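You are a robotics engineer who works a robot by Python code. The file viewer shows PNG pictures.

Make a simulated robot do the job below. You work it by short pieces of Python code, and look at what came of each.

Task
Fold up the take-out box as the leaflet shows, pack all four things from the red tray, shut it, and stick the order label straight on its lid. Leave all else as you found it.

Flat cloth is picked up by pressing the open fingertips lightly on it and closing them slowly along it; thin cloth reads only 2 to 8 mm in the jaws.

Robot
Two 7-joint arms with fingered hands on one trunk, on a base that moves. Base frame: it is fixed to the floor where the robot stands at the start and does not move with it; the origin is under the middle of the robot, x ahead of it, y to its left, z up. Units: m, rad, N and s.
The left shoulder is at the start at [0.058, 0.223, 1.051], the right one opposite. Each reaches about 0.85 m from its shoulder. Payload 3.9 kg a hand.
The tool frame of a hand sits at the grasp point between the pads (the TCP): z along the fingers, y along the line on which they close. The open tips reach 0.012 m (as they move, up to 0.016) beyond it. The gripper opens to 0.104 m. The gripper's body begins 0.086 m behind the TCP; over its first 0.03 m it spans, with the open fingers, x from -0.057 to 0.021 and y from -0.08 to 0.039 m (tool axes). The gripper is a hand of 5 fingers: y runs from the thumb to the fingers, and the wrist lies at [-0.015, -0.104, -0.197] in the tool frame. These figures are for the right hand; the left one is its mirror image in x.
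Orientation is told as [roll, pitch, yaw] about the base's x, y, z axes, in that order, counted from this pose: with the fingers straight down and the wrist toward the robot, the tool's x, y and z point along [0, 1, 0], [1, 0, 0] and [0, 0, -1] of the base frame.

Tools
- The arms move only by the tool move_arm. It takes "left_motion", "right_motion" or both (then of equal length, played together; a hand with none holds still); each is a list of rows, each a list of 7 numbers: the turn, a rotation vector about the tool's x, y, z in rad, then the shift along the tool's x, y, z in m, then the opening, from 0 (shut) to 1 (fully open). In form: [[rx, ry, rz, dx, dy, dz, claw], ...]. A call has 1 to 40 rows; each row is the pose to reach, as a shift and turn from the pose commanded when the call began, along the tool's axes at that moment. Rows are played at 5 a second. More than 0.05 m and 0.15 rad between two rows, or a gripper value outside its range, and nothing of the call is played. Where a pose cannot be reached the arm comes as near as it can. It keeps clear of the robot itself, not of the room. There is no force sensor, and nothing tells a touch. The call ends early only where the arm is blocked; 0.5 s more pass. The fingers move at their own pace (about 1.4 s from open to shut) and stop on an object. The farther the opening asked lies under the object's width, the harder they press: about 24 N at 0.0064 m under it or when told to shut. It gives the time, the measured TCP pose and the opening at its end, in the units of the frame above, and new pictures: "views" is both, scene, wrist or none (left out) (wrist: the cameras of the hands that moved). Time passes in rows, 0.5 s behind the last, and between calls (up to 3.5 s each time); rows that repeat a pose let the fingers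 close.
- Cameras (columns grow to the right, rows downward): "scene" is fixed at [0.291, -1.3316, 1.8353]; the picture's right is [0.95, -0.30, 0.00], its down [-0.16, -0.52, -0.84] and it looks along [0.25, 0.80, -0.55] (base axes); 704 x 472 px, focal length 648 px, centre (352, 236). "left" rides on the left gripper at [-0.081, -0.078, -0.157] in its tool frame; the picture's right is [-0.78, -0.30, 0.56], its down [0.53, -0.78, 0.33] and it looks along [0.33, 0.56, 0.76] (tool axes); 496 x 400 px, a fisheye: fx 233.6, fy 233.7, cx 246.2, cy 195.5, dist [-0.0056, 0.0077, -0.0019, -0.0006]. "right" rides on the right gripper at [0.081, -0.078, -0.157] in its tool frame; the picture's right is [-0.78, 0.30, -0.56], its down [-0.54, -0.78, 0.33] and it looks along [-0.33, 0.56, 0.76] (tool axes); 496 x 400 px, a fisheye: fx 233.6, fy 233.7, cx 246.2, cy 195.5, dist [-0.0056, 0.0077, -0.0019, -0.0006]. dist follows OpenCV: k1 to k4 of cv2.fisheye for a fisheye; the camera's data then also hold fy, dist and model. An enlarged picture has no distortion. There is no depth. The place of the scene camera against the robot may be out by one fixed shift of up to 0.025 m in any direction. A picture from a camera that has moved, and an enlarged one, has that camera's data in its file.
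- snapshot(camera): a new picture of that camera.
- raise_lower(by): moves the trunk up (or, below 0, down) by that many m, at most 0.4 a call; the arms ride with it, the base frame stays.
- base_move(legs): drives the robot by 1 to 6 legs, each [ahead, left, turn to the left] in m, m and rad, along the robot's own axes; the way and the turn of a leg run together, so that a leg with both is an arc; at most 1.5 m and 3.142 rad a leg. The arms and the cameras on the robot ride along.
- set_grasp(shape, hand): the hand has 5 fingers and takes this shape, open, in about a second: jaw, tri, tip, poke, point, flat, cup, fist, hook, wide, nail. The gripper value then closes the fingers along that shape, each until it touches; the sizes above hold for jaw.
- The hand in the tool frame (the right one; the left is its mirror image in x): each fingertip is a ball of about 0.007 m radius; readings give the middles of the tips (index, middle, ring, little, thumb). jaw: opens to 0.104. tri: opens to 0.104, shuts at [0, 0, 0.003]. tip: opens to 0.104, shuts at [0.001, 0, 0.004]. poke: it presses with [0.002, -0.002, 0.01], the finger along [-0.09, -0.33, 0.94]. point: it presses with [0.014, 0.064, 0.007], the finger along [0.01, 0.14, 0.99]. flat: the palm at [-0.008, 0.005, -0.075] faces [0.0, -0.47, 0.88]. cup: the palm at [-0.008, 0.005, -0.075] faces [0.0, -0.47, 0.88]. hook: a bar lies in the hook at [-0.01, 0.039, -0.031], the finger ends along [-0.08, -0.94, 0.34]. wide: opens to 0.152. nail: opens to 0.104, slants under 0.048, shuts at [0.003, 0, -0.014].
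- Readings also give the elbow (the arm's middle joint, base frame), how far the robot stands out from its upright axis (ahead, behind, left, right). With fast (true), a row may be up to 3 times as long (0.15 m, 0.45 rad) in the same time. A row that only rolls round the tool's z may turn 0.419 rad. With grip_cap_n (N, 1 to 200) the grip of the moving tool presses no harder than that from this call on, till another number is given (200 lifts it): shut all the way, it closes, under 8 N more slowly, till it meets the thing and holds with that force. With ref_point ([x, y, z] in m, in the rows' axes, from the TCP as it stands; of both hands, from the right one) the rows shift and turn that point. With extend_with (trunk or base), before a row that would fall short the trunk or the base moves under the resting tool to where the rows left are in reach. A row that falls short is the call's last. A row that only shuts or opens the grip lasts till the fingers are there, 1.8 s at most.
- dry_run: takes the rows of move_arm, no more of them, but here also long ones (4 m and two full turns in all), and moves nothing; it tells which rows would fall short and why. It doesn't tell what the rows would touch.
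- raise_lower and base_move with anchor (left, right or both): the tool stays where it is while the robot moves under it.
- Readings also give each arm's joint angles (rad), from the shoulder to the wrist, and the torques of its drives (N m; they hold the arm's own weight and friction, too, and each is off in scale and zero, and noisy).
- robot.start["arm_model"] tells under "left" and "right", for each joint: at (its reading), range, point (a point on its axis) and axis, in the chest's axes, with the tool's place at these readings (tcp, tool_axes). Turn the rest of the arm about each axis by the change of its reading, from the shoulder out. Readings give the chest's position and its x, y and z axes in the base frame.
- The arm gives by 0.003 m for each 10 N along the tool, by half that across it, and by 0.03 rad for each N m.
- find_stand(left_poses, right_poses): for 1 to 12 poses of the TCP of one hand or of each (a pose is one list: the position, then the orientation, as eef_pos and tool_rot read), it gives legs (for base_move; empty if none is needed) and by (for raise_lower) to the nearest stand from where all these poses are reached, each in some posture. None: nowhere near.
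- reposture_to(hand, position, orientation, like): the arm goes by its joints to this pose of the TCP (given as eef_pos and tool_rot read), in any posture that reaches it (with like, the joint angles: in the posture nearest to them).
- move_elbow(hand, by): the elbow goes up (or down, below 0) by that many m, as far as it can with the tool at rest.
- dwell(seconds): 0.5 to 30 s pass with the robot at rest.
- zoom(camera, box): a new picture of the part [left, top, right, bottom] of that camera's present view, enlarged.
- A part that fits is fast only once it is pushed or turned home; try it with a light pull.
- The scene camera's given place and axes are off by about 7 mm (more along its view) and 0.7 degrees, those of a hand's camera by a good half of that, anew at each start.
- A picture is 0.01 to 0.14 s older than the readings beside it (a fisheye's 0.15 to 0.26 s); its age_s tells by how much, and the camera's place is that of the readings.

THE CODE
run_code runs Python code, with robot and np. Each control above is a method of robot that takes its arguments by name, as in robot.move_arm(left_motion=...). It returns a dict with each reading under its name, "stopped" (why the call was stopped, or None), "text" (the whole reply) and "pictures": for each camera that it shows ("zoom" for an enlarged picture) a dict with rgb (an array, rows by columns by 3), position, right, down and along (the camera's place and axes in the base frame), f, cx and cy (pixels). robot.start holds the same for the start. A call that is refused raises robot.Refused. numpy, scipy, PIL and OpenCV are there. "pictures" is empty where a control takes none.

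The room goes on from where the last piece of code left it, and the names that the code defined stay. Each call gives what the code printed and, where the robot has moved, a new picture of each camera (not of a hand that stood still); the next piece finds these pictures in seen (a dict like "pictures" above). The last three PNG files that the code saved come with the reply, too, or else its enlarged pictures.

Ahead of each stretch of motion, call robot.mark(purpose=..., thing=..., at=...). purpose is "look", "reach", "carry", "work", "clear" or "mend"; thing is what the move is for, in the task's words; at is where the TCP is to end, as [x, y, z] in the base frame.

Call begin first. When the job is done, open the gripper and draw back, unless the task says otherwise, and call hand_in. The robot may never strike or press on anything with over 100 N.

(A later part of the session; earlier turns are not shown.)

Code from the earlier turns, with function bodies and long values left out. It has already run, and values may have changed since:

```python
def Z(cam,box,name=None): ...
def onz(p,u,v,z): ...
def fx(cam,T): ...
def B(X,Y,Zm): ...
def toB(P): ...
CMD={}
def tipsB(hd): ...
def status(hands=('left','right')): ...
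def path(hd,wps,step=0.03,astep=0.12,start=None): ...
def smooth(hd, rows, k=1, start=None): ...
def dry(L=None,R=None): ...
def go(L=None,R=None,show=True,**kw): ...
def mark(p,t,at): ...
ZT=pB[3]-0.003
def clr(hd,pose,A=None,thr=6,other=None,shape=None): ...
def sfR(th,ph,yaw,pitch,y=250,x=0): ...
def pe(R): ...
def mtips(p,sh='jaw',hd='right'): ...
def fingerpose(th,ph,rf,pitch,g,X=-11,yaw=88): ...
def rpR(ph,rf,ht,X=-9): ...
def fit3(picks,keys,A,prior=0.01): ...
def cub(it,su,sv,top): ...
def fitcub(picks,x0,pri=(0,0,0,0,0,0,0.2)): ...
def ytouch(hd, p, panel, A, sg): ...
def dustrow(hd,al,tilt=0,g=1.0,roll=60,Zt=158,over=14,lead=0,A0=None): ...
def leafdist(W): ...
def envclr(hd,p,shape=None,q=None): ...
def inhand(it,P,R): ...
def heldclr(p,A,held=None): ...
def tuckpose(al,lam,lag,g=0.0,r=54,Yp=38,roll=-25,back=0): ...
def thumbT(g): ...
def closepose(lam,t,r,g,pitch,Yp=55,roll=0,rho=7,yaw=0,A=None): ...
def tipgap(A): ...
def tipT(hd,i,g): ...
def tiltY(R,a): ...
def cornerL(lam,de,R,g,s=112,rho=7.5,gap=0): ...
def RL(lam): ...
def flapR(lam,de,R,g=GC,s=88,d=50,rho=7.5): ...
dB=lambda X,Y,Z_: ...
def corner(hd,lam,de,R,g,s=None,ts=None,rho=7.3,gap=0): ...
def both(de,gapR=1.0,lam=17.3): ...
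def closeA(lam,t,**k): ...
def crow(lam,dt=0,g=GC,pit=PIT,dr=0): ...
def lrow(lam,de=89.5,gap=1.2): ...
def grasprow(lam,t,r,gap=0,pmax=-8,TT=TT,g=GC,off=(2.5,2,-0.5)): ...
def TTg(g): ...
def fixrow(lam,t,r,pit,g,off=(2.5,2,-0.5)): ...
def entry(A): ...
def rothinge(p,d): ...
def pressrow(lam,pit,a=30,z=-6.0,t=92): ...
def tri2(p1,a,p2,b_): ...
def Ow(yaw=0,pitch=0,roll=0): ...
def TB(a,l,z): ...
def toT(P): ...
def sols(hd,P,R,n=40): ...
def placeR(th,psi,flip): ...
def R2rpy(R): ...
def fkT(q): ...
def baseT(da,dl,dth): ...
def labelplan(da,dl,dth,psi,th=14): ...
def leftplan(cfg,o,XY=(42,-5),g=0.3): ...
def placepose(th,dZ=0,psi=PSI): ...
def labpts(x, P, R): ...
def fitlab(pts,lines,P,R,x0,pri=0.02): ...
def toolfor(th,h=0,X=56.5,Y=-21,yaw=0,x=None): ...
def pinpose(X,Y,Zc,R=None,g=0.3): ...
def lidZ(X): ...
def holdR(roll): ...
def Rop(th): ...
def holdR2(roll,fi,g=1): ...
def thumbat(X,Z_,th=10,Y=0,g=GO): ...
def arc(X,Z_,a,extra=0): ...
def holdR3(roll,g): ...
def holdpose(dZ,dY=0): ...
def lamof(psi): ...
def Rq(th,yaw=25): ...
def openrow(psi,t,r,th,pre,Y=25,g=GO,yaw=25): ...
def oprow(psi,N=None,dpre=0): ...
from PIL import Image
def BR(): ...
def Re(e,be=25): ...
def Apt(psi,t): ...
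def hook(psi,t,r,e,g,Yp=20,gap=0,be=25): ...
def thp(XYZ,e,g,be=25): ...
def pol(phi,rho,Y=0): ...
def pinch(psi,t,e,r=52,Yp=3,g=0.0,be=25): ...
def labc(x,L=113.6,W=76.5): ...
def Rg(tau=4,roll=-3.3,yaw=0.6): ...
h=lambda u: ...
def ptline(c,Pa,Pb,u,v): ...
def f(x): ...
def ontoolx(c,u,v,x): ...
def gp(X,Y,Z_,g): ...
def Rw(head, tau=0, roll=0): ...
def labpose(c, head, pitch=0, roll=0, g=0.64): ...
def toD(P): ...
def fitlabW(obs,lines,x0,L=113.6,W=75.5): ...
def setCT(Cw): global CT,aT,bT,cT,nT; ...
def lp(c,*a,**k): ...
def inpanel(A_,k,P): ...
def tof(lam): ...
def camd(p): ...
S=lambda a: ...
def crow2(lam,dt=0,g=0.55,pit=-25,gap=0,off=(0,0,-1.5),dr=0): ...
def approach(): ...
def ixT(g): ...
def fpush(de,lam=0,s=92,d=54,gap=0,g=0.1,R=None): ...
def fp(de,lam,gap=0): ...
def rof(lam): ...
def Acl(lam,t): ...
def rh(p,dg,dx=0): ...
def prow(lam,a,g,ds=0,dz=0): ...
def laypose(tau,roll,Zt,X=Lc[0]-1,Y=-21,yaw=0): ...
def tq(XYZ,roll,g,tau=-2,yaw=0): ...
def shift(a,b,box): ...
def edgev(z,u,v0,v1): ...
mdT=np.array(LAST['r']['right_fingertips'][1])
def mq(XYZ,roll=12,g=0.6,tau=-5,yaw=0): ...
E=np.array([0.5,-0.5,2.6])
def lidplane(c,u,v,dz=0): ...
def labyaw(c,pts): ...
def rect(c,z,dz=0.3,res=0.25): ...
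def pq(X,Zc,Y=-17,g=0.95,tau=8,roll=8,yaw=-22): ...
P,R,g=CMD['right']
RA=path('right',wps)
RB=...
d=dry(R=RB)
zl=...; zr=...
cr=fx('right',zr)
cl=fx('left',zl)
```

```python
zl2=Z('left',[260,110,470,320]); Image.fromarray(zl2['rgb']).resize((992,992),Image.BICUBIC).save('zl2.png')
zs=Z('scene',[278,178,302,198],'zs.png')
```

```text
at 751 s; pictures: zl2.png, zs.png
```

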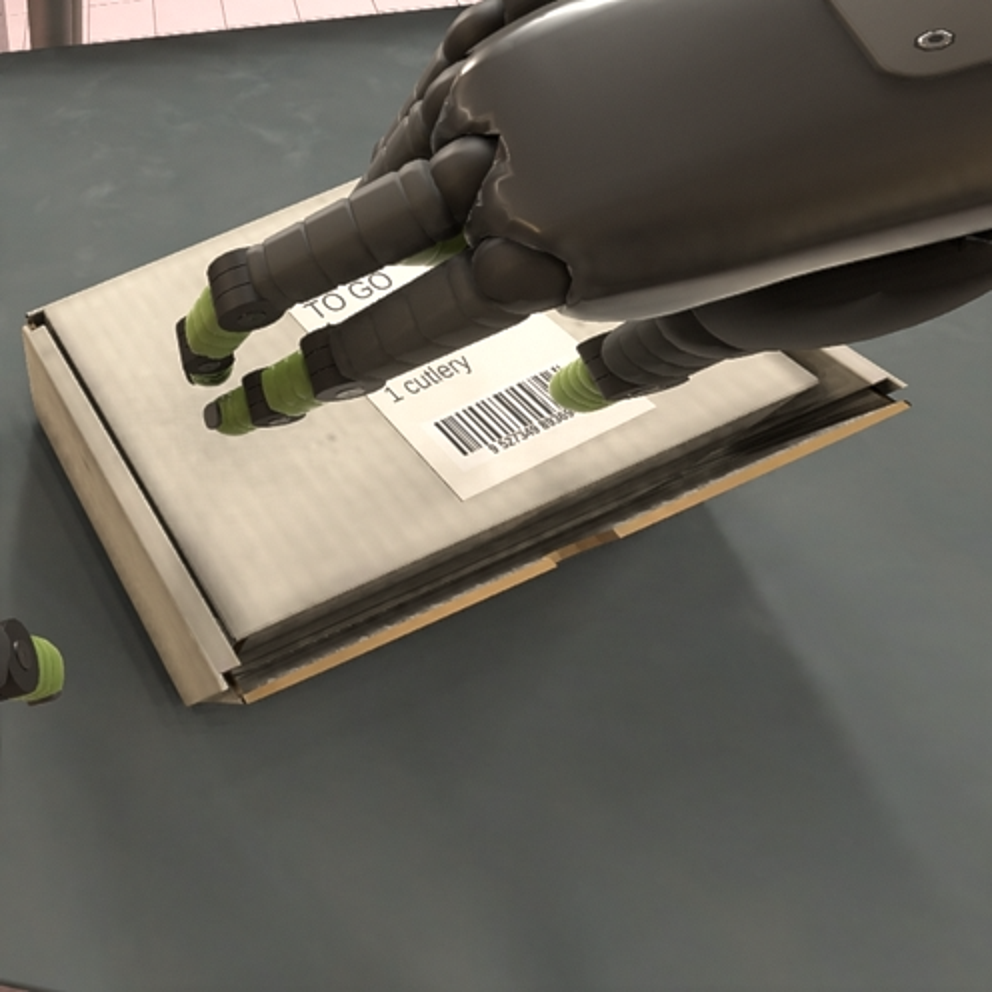

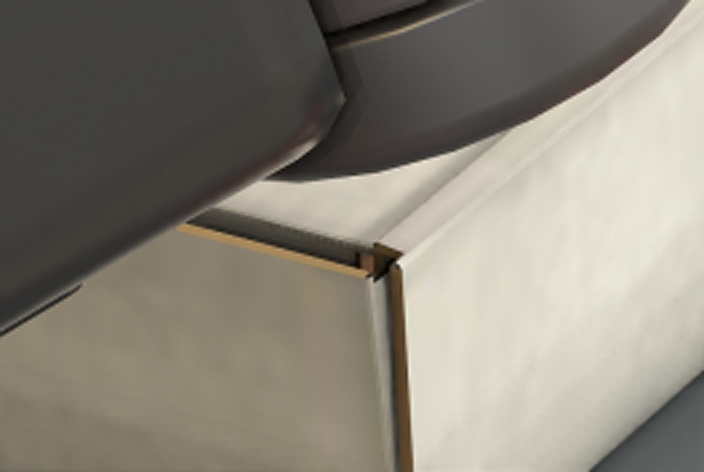

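```python
import inspect
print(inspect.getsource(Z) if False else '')
Z('scene',[250,120,520,330],'a.png')
Z('left',[260,110,470,320],'b.png')
s=robot.snapshot(camera='scene')
from PIL import Image
Image.fromarray(s['pictures']['scene']['rgb']).resize((1408,944),Image.LANCZOS).save('c.png')
print(CMD)
```

```text
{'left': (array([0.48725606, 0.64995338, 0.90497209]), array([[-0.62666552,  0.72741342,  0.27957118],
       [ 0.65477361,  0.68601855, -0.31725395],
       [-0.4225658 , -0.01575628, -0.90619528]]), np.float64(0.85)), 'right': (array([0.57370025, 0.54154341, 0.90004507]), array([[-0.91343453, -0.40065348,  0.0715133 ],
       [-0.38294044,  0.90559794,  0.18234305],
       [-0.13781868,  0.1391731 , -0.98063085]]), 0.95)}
at 751 s; pictures: a.png, b.png, c.png
```

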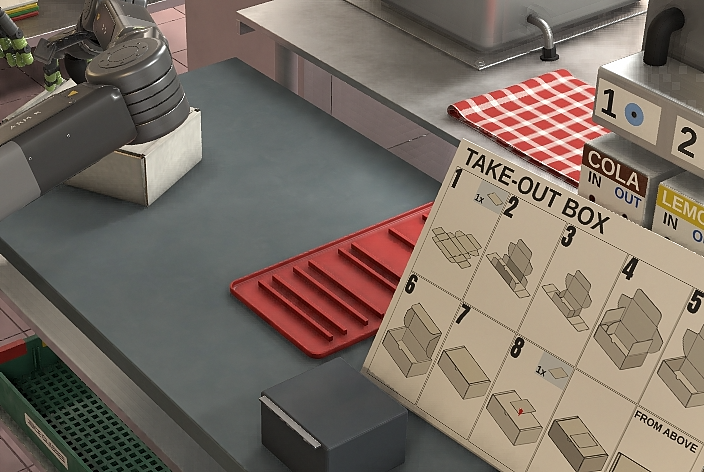

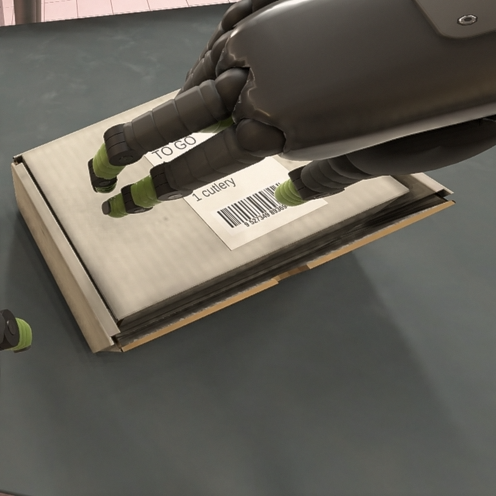

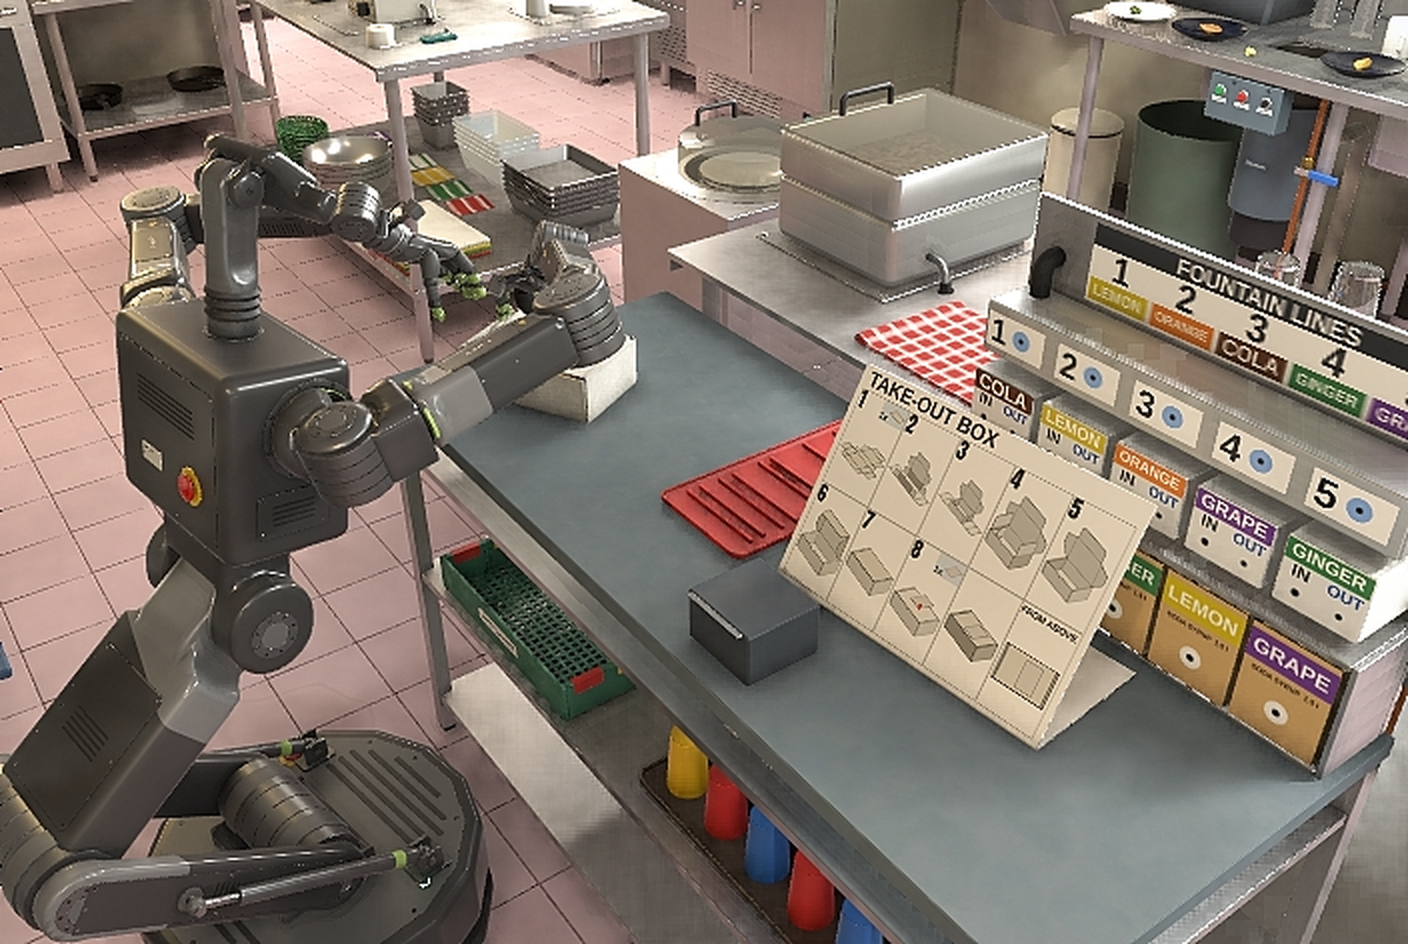

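```python
import dis
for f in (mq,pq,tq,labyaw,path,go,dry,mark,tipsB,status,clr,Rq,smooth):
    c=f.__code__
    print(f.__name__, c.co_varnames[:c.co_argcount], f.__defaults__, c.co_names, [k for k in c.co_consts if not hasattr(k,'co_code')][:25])
print(mq((-42,-67,83)))
print(pq(-42,100,-22))
try: print(E)
except Exception as e: print(e)
try: print(status())
except Exception as e: print(e)
```

```text
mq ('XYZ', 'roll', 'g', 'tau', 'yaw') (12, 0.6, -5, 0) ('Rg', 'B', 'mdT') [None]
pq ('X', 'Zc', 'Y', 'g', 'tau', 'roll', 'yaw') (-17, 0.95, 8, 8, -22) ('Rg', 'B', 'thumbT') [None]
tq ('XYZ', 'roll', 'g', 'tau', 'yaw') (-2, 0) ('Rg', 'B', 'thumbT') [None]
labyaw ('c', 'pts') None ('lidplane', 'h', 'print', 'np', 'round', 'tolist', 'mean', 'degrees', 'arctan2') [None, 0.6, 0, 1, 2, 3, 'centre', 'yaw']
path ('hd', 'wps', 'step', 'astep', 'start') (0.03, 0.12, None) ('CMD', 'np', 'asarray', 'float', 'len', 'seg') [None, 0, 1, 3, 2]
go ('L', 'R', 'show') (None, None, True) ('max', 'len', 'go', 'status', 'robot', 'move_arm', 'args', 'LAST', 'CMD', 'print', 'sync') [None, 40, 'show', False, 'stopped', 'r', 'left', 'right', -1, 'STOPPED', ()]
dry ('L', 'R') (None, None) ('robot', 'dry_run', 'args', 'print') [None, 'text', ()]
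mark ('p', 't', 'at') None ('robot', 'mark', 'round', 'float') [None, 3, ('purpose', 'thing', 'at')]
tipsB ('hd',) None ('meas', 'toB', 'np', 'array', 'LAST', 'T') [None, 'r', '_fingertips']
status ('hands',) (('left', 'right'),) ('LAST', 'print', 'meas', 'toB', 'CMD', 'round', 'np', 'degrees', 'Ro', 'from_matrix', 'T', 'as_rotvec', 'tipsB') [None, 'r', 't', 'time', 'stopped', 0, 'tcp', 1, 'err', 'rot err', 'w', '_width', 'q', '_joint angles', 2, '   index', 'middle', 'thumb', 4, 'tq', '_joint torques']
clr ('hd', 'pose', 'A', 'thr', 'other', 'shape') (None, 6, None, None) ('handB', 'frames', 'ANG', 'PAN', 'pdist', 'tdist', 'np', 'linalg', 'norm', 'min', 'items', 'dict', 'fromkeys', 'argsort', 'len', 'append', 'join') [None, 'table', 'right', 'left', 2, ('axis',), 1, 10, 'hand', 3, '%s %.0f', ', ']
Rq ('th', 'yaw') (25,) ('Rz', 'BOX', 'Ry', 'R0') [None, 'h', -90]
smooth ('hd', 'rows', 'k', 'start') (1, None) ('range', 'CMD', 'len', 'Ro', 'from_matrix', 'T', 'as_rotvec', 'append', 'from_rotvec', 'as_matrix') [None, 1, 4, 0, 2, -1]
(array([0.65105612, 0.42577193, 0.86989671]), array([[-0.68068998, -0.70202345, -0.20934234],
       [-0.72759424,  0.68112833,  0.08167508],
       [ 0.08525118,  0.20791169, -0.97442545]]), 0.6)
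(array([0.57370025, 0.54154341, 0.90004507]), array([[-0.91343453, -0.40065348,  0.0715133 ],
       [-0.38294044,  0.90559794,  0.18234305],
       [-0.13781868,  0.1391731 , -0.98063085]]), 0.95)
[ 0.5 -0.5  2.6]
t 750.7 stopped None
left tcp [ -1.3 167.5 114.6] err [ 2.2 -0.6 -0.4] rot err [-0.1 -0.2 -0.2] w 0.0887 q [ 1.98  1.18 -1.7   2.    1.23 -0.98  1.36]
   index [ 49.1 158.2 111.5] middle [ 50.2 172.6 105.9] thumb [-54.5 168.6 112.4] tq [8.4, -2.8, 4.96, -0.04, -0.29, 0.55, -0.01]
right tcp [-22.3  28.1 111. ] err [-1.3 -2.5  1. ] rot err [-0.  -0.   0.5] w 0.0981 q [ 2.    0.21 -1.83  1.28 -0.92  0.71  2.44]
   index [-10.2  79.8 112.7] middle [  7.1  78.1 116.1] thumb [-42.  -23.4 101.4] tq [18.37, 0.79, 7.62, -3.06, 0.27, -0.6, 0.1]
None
at 751 s; pictures: none, as the robot has not moved
```

```python
def tipsAt(pose):
    P,R,g=pose
    return np.round(toB(P+R@thumbT(g)),1), np.round(toB(P+R@mdT(g)),1)
try:
    for Zc in (110,100,90,83):
        print(Zc,tipsAt(mq((-42,-67,Zc))))
    print(tipsAt(mq((-42,-56,83))))
except Exception as e:
    print('err',e, type(thumbT), type(mdT))
    print(thumbT, mdT)
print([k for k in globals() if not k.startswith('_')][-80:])
```

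```text
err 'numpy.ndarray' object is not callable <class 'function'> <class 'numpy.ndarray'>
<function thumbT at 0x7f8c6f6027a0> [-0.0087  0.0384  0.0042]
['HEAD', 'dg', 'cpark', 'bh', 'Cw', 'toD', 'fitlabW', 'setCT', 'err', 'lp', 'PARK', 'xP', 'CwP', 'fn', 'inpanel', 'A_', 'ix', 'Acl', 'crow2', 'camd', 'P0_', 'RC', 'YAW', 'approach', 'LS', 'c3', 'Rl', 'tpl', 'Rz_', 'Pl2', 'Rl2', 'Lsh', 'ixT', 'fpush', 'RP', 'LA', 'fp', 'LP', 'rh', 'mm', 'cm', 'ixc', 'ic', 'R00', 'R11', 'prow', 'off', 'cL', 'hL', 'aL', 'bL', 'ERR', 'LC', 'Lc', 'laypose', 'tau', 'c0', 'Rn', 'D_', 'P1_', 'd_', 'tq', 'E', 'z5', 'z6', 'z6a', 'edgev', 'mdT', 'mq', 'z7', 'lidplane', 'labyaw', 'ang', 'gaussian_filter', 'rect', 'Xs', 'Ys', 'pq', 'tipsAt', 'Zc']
at 751 s; pictures: none, as the robot has not moved
```

```python
def tipsAt(pose):
    P,R,g=pose
    return np.round(toB(P+R@thumbT(g)),1), np.round(toB(P+R@mdT),1)
for Zc in (110,100,90,83):
    print(Zc,tipsAt(mq((-42,-67,Zc))))
print(tipsAt(mq((-42,-56,83))))
w1=mq((-42,-62,114)); w2=mq((-42.5,-67,98)); w3=mq((-42.5,-67,88))
rows=path('right',[(*w1,0.03),(*w2,0.012),(*w3,0.006)],0.03,0.1)
for r in rows:
    print(tipsAt(r), round(r[2],2))
dry(R=rows)
```

```text
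110 (array([ -50.5, -143.4,   96.4]), array([-42., -67., 110.]))
100 (array([ -50.5, -143.4,   86.4]), array([-42., -67., 100.]))
90 (array([ -50.5, -143.4,   76.4]), array([-42., -67.,  90.]))
83 (array([ -50.5, -143.4,   69.4]), array([-42., -67.,  83.]))
(array([ -50.5, -132.4,   69.4]), array([-42., -56.,  83.]))
(array([-42.7, -46.2, 100.2]), array([ -6.7,  38.3, 112.4])) 0.88
(array([-43.8, -69.8, 100.3]), array([-15.4,  13.6, 112.6])) 0.81
(array([-45.5, -93. , 100.4]), array([-24.2, -11.3, 112.9])) 0.74
(array([ -47.7, -115.9,  100.4]), array([-33.1, -36.5, 113.4])) 0.67
(array([ -50.5, -138.4,  100.4]), array([-42., -62., 114.])) 0.6
(array([ -50.8, -140.9,   92.4]), array([-42.2, -64.5, 106. ])) 0.6
(array([ -51. , -143.4,   84.4]), array([-42.5, -67. ,  98. ])) 0.6
(array([ -51. , -143.4,   79.4]), array([-42.5, -67. ,  93. ])) 0.6
(array([ -51. , -143.4,   74.4]), array([-42.5, -67. ,  88. ])) 0.6
every row is in reach
right fingertips at the last pose, as now bent (base frame): [[0.609, 0.454, 0.883], [0.617, 0.469, 0.883], [0.686, 0.434, 0.927], [0.696, 0.441, 0.932], [0.692, 0.386, 0.862]]
at 751 s; pictures: scene
```

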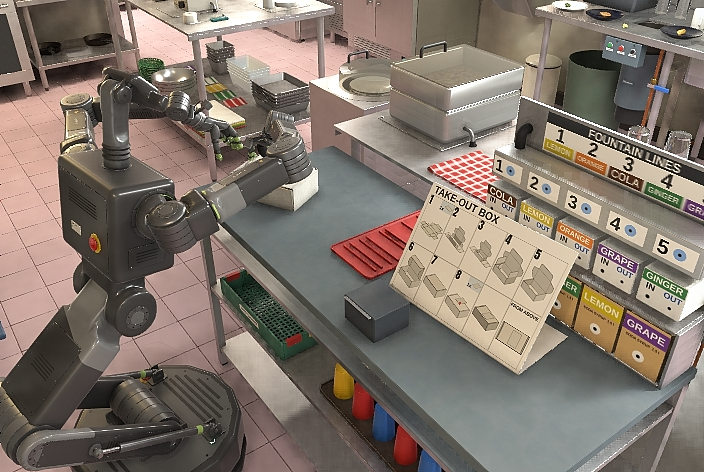

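```python
mark('work','order label (try the bond with a light push)',w3[0])
r=go(R=rows)
Z('left',[320,120,450,240],'a.png')
Z('left',[260,110,470,320],'b.png')
```

```text
t 752.9 stopped None
right tcp [ -50.1 -107.7   85.7] err [ 0.7 -2.1  0.8] rot err [ 0.  -0.1  0.5] w 0.0629 q [ 1.78  0.25 -1.61  0.75 -0.67  1.5   1.74]
   index [-59.  -69.4  90.4] middle [-41.7 -69.6  88.7] thumb [ -50.5 -145.4   74.7] tq [19.31, 1.3, 5.88, -0.62, 0.81, -0.05, -0.03]
at 753 s; pictures: scene, right, a.png, b.png
```

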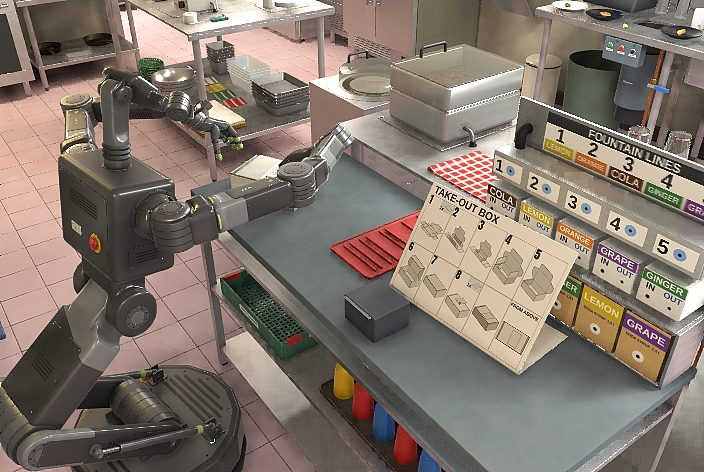

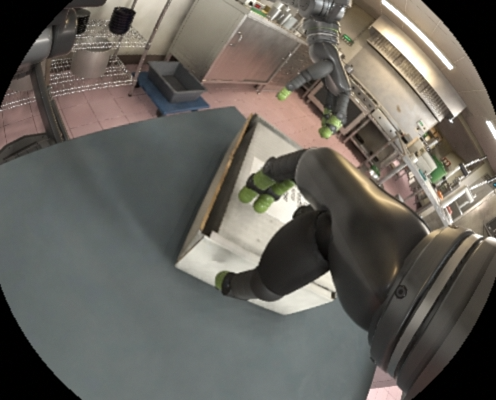

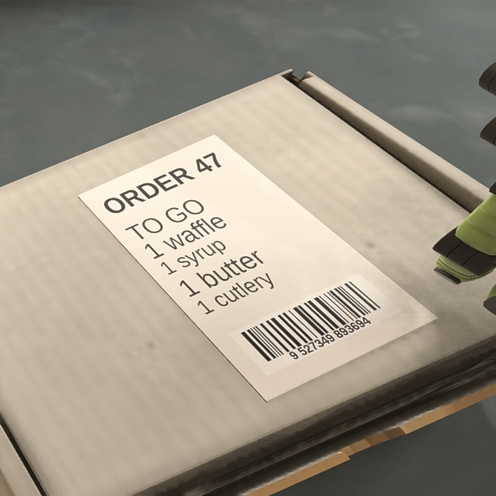

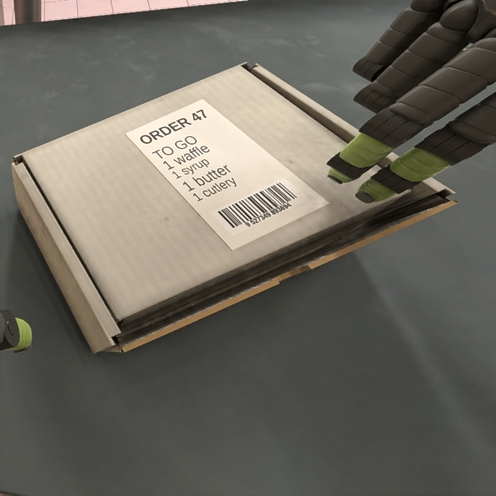

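```python
zref=robot.zoom(camera='left',box=[320,120,450,240])['pictures']['zoom']
rows=path('right',[(*mq((-42.5,-65,84)),0.004),(*mq((-42.5,-63,81.5)),0.003)],0.03,0.1)
r=go(R=rows)
z1=Z('left',[380,150,450,220],'a.png')
```

```text
t 753.9 stopped None
right tcp [ -50.5 -103.6   81.7] err [ 0.3 -2.   3.3] rot err [ 0.2 -0.1  0.4] w 0.0627 q [ 1.78  0.25 -1.61  0.76 -0.67  1.48  1.74]
   index [-59.3 -65.2  86.5] middle [-42.5 -65.5  85.9] thumb [ -51.  -141.2   70.6] tq [17.02, 0.38, 4.97, -0.17, 0.48, 0.12, 0.04]
at 754 s; pictures: scene, right, a.png
```

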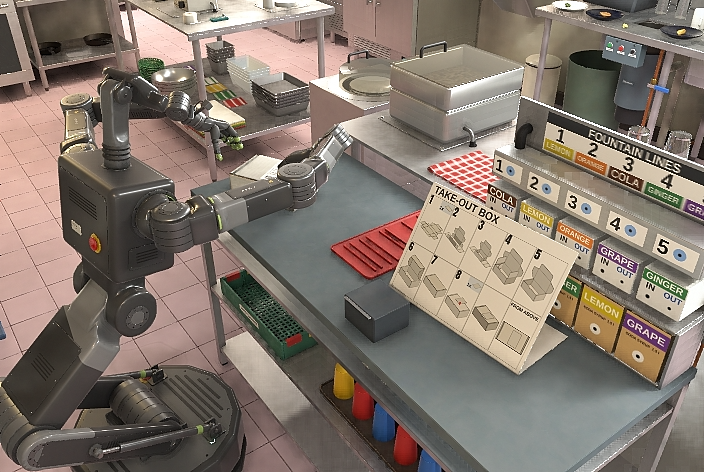

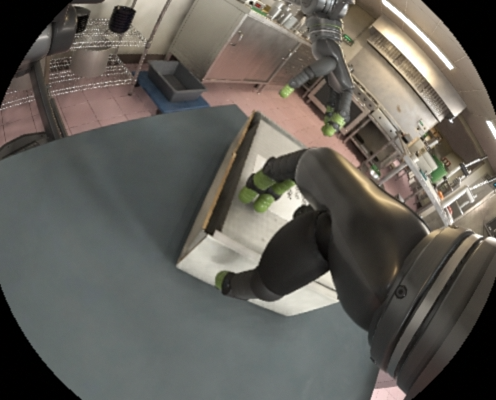

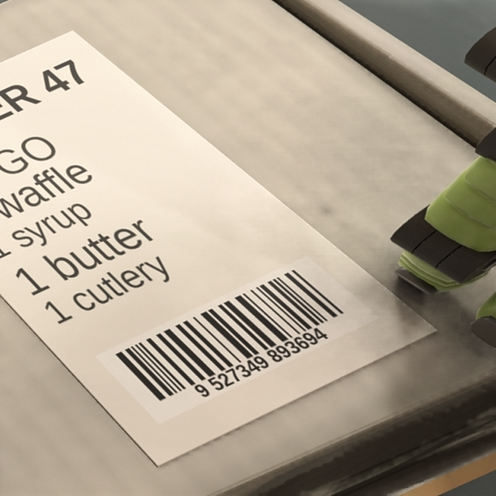

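```python
zb=robot.zoom(camera='left',box=[320,120,450,240])['pictures']['zoom']
rows=path('right',[(*mq((-42.5,-54.5,81.8)),0.003)],0.03,0.1)
r=go(R=rows)
za=robot.zoom(camera='left',box=[320,120,450,240])['pictures']['zoom']
Image.fromarray(np.hstack([zb['rgb'],za['rgb']])).resize((1984,992),Image.LANCZOS).save('a.png')
d=np.abs(za['rgb'].astype(int)-zb['rgb'].astype(int)).sum(2)
Image.fromarray(np.clip(d*2,0,255).astype(np.uint8)).save('b.png')
Z('left',[380,150,450,220],'c.png')
```

```text
t 754.8 stopped None
right tcp [-49.1 -94.9  82.3] err [ 1.7 -1.8  3.6] rot err [ 0.2 -0.   0.4] w 0.0619 q [ 1.77  0.24 -1.61  0.77 -0.67  1.47  1.75]
   index [-57.9 -56.5  87.2] middle [-40.7 -58.2  85.9] thumb [ -49.6 -132.5   71.1] tq [16.79, -0.73, 4.53, 0.12, 0.35, -0.06, 0.08]
at 755 s; pictures: scene, right, a.png, b.png, c.png
```

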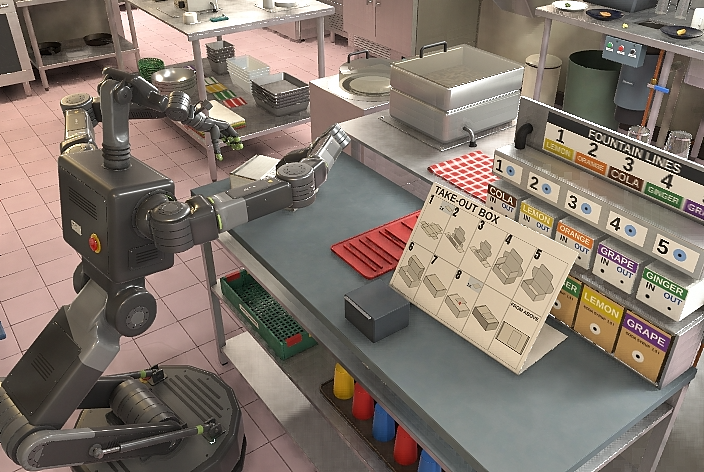

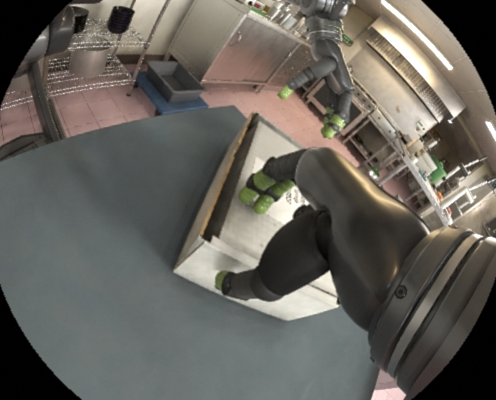

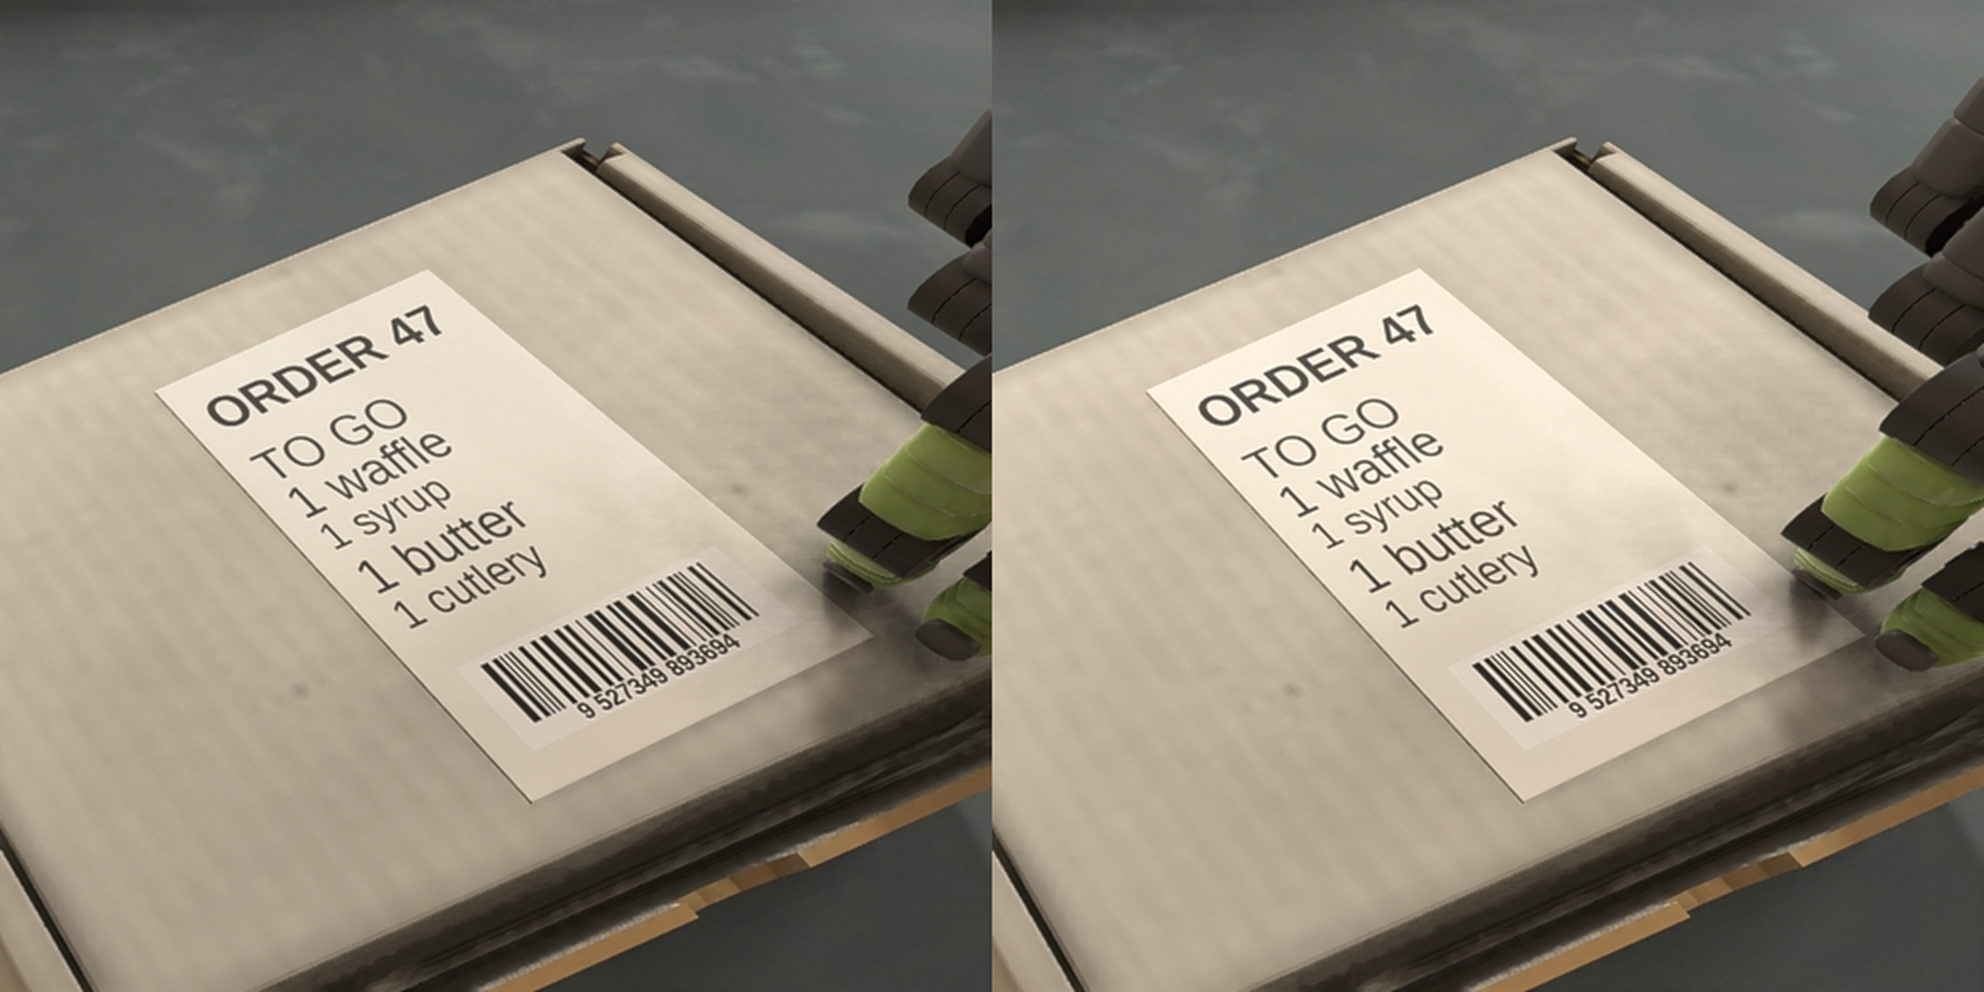

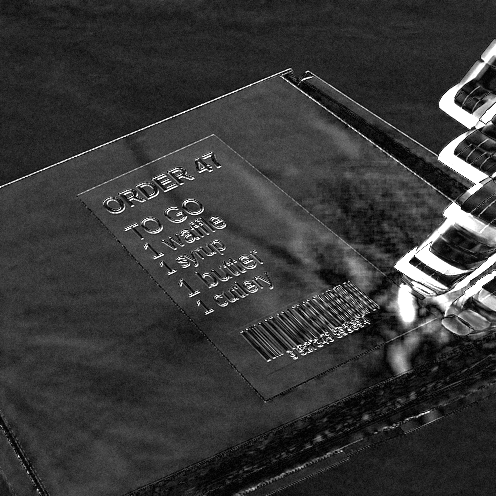

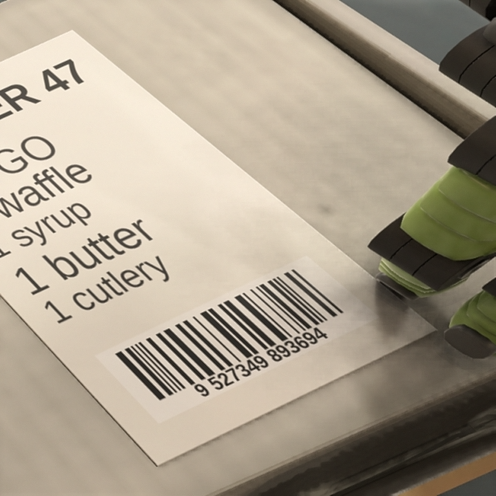

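```python
rows=path('right',[(*mq((-42.5,-51,81.8)),0.002)],0.03,0.1)
r=go(R=rows)
za=robot.zoom(camera='left',box=[320,120,450,240])['pictures']['zoom']
Image.fromarray(np.hstack([zb['rgb'],za['rgb']])).resize((1984,992),Image.LANCZOS).save('a.png')
d=np.abs(za['rgb'].astype(int)-zb['rgb'].astype(int)).sum(2)
Image.fromarray(np.clip(d*2,0,255).astype(np.uint8)).save('b.png')
Z('left',[380,150,450,220],'c.png')
```

```text
t 755.7 stopped None
right tcp [-50.2 -92.   81.8] err [ 0.6 -2.4  3.1] rot err [ 0.1 -0.   0.5] w 0.0642 q [ 1.77  0.24 -1.61  0.78 -0.67  1.46  1.75]
   index [-59.1 -53.7  86.6] middle [-42.3 -51.6  85.9] thumb [ -52.  -130.    70.6] tq [17.49, 0.17, 5.11, 0.09, 0.51, -0.02, 0.03]
at 756 s; pictures: scene, right, a.png, b.png, c.png
```

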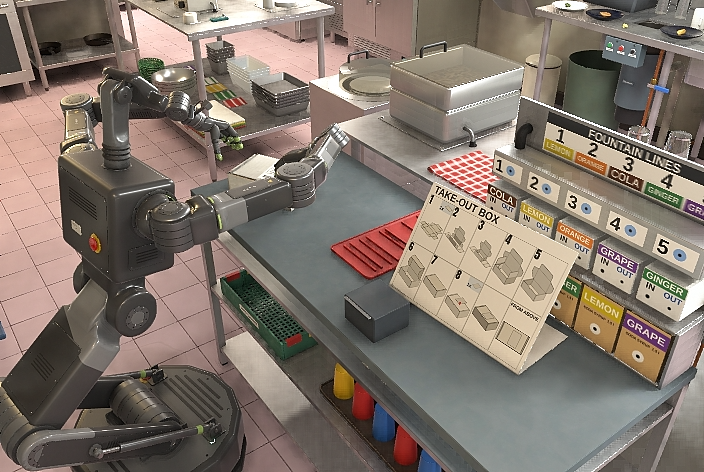

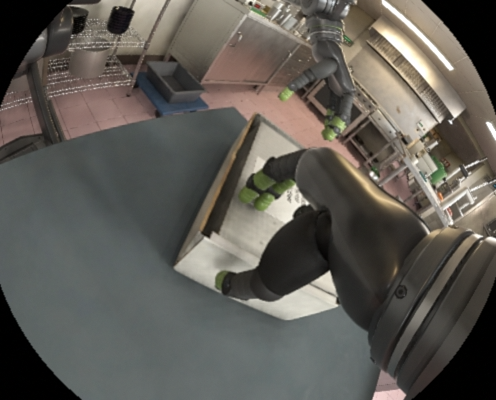

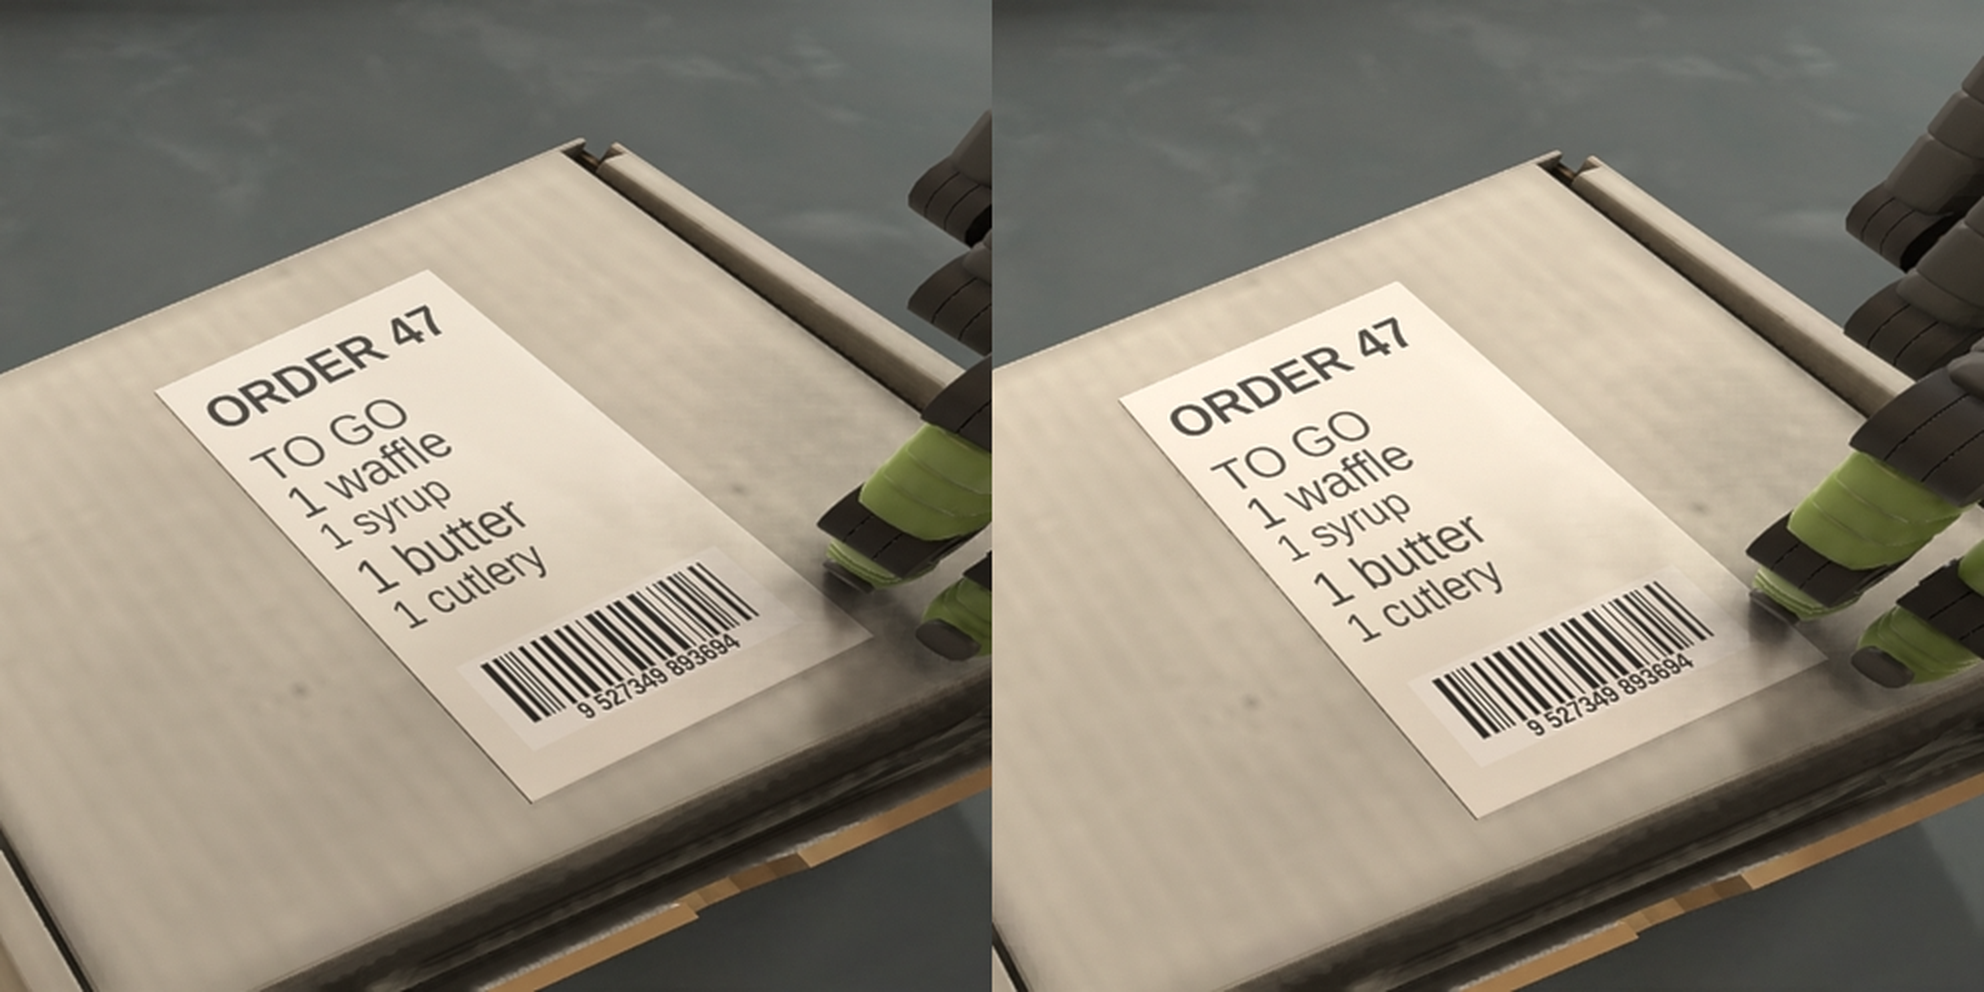

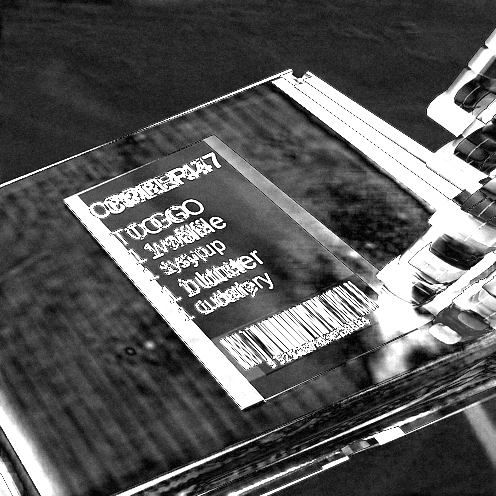

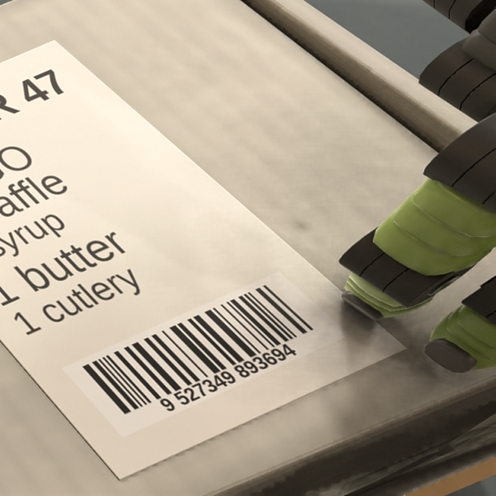

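```python
P0r,R0r,g0r=CMD['right']; P0l,R0l,g0l=CMD['left']
a=mq((-43,-54,93)); b=mq((-52,-70,140)); c=mq((-105,-125,215))
rowsR=path('right',[(a[0],a[1],0.6,0.012),(b[0],b[1],0.72,0.025),(c[0],c[1],1.0,0.03)],0.03,0.1)
Pl_=B(-45,190,190)
n=len(rowsR)
rowsL=[(P0l+(Pl_-P0l)*(0.5-0.5*np.cos(np.pi*(i+1)/n)),R0l,float(g0l+(1-g0l)*(i+1)/n)) for i in range(n)]
print(n)
dry(L=rowsL,R=rowsR)
```

```text
8
every row is in reach
left fingertips at the last pose, as now bent (base frame): [[0.486, 0.666, 0.978], [0.476, 0.677, 0.971], [0.465, 0.69, 0.967], [0.451, 0.705, 0.975], [0.407, 0.599, 0.978]]
right fingertips at the last pose, as now bent (base frame): [[0.617, 0.359, 1.008], [0.627, 0.374, 1.007], [0.684, 0.349, 1.053], [0.694, 0.355, 1.059], [0.677, 0.313, 0.992]]
at 756 s; pictures: scene
```

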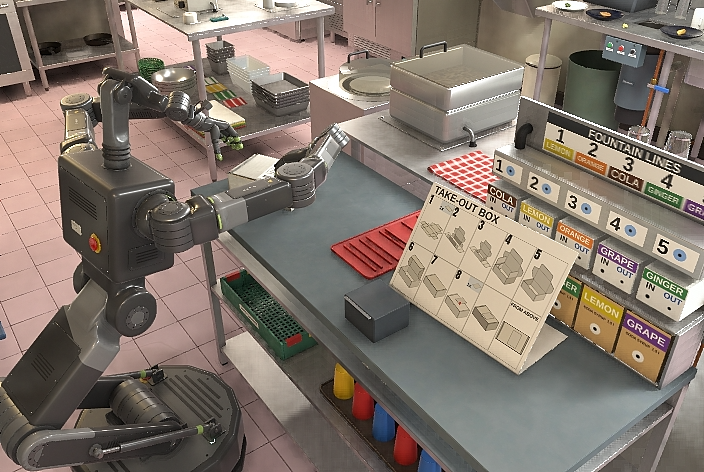

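```python
mark('clear','take-out box',c[0])
r=go(L=rowsL,R=rowsR)
Z('scene',[190,120,350,240],'a.png')
Z('left',[240,130,450,330],'b.png')
Z('right',[130,90,350,310],'c.png')
```

```text
t 758.0 stopped None
left tcp [-42.7 188.5 188.4] err [ 2.3 -1.5 -1.6] rot err [-0.2 -0.1 -0.2] w 0.1016 q [ 2.11  1.27 -1.58  2.09  1.41 -1.18  1.31]
   index [ 16.2 179.2 188.3] middle [ 16.5 193.6 179.5] thumb [-101.3  190.5  187.3] tq [7.47, -4.06, 4.68, -0.36, -0.34, 0.48, 0.03]
right tcp [-113.  -165.3  212.6] err [ 0.3 -1.7  0.7] rot err [ 0.  -0.1  0.5] w 0.1008 q [ 1.98  0.49 -1.55  1.   -0.62  1.63  1.92]
   index [-122.8 -107.9  222.7] middle [-106.5 -106.6  219.9] thumb [-112.5 -222.7  198.3] tq [17.84, -0.59, 6.25, -1.4, 0.85, -0.06, 0.04]
at 758 s; pictures: scene, right, left, a.png, b.png, c.png
```

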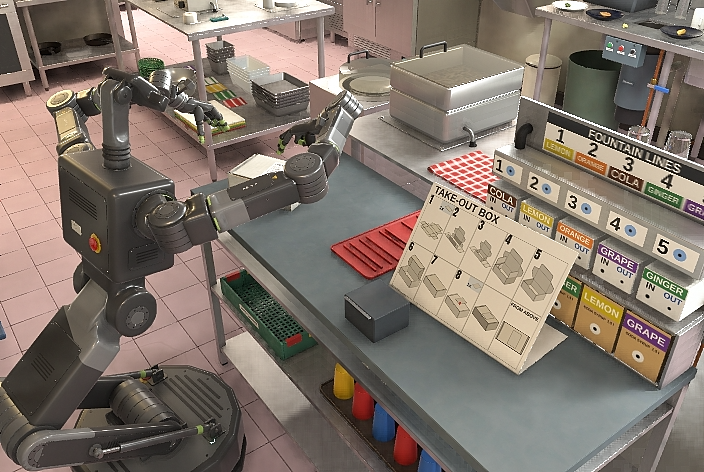

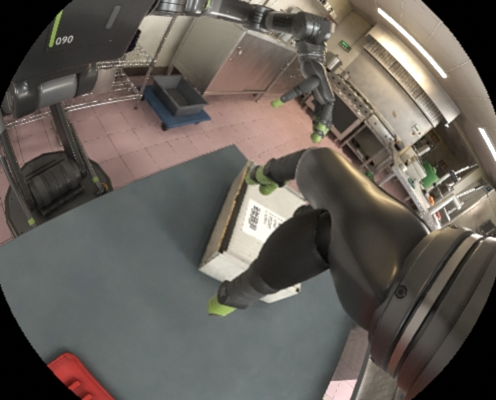

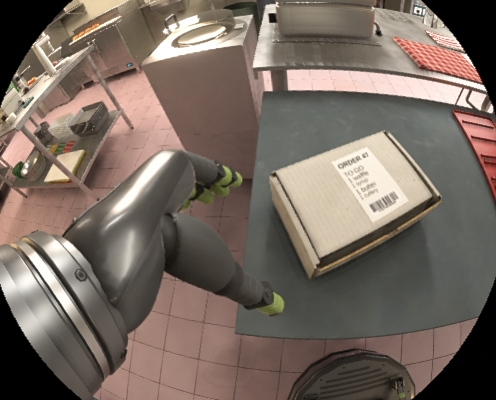

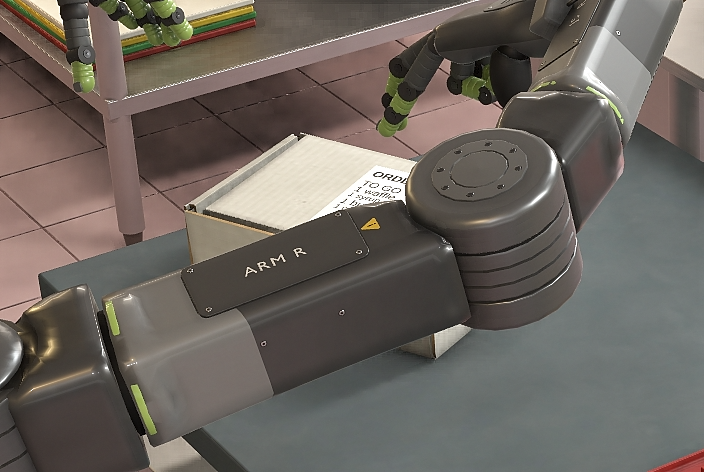

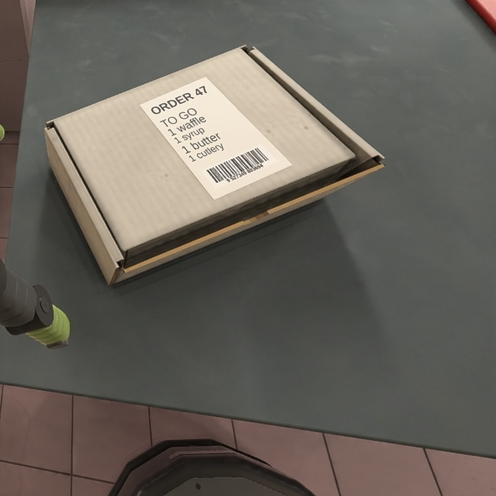

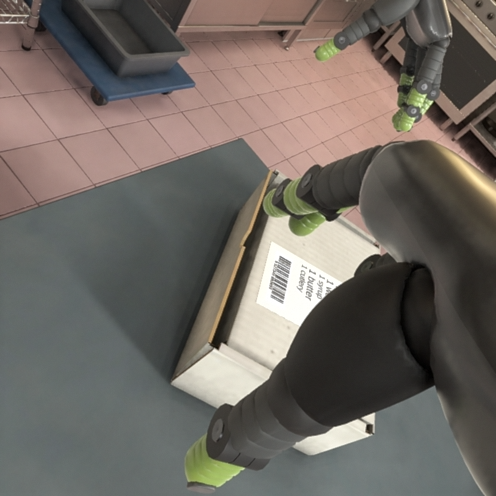

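```python
s=robot.snapshot(camera='scene')['pictures']['scene']['rgb']
s0=robot.start['pictures']['scene']['rgb']
Image.fromarray(np.vstack([s0[130:400,170:700],s[130:400,170:700]])).resize((1325,1350),Image.LANCZOS).save('a.png')
z=robot.zoom(camera='left',box=[262,120,452,290])['pictures']['zoom']
Image.fromarray(z['rgb']).resize((992,992),Image.LANCZOS).save('b.png')
z=robot.zoom(camera='scene',box=[385,250,545,380])['pictures']['zoom']
Image.fromarray(z['rgb']).resize((1408,944),Image.LANCZOS).save('c.png')
```

```text
at 758 s; pictures: a.png, b.png, c.png
```

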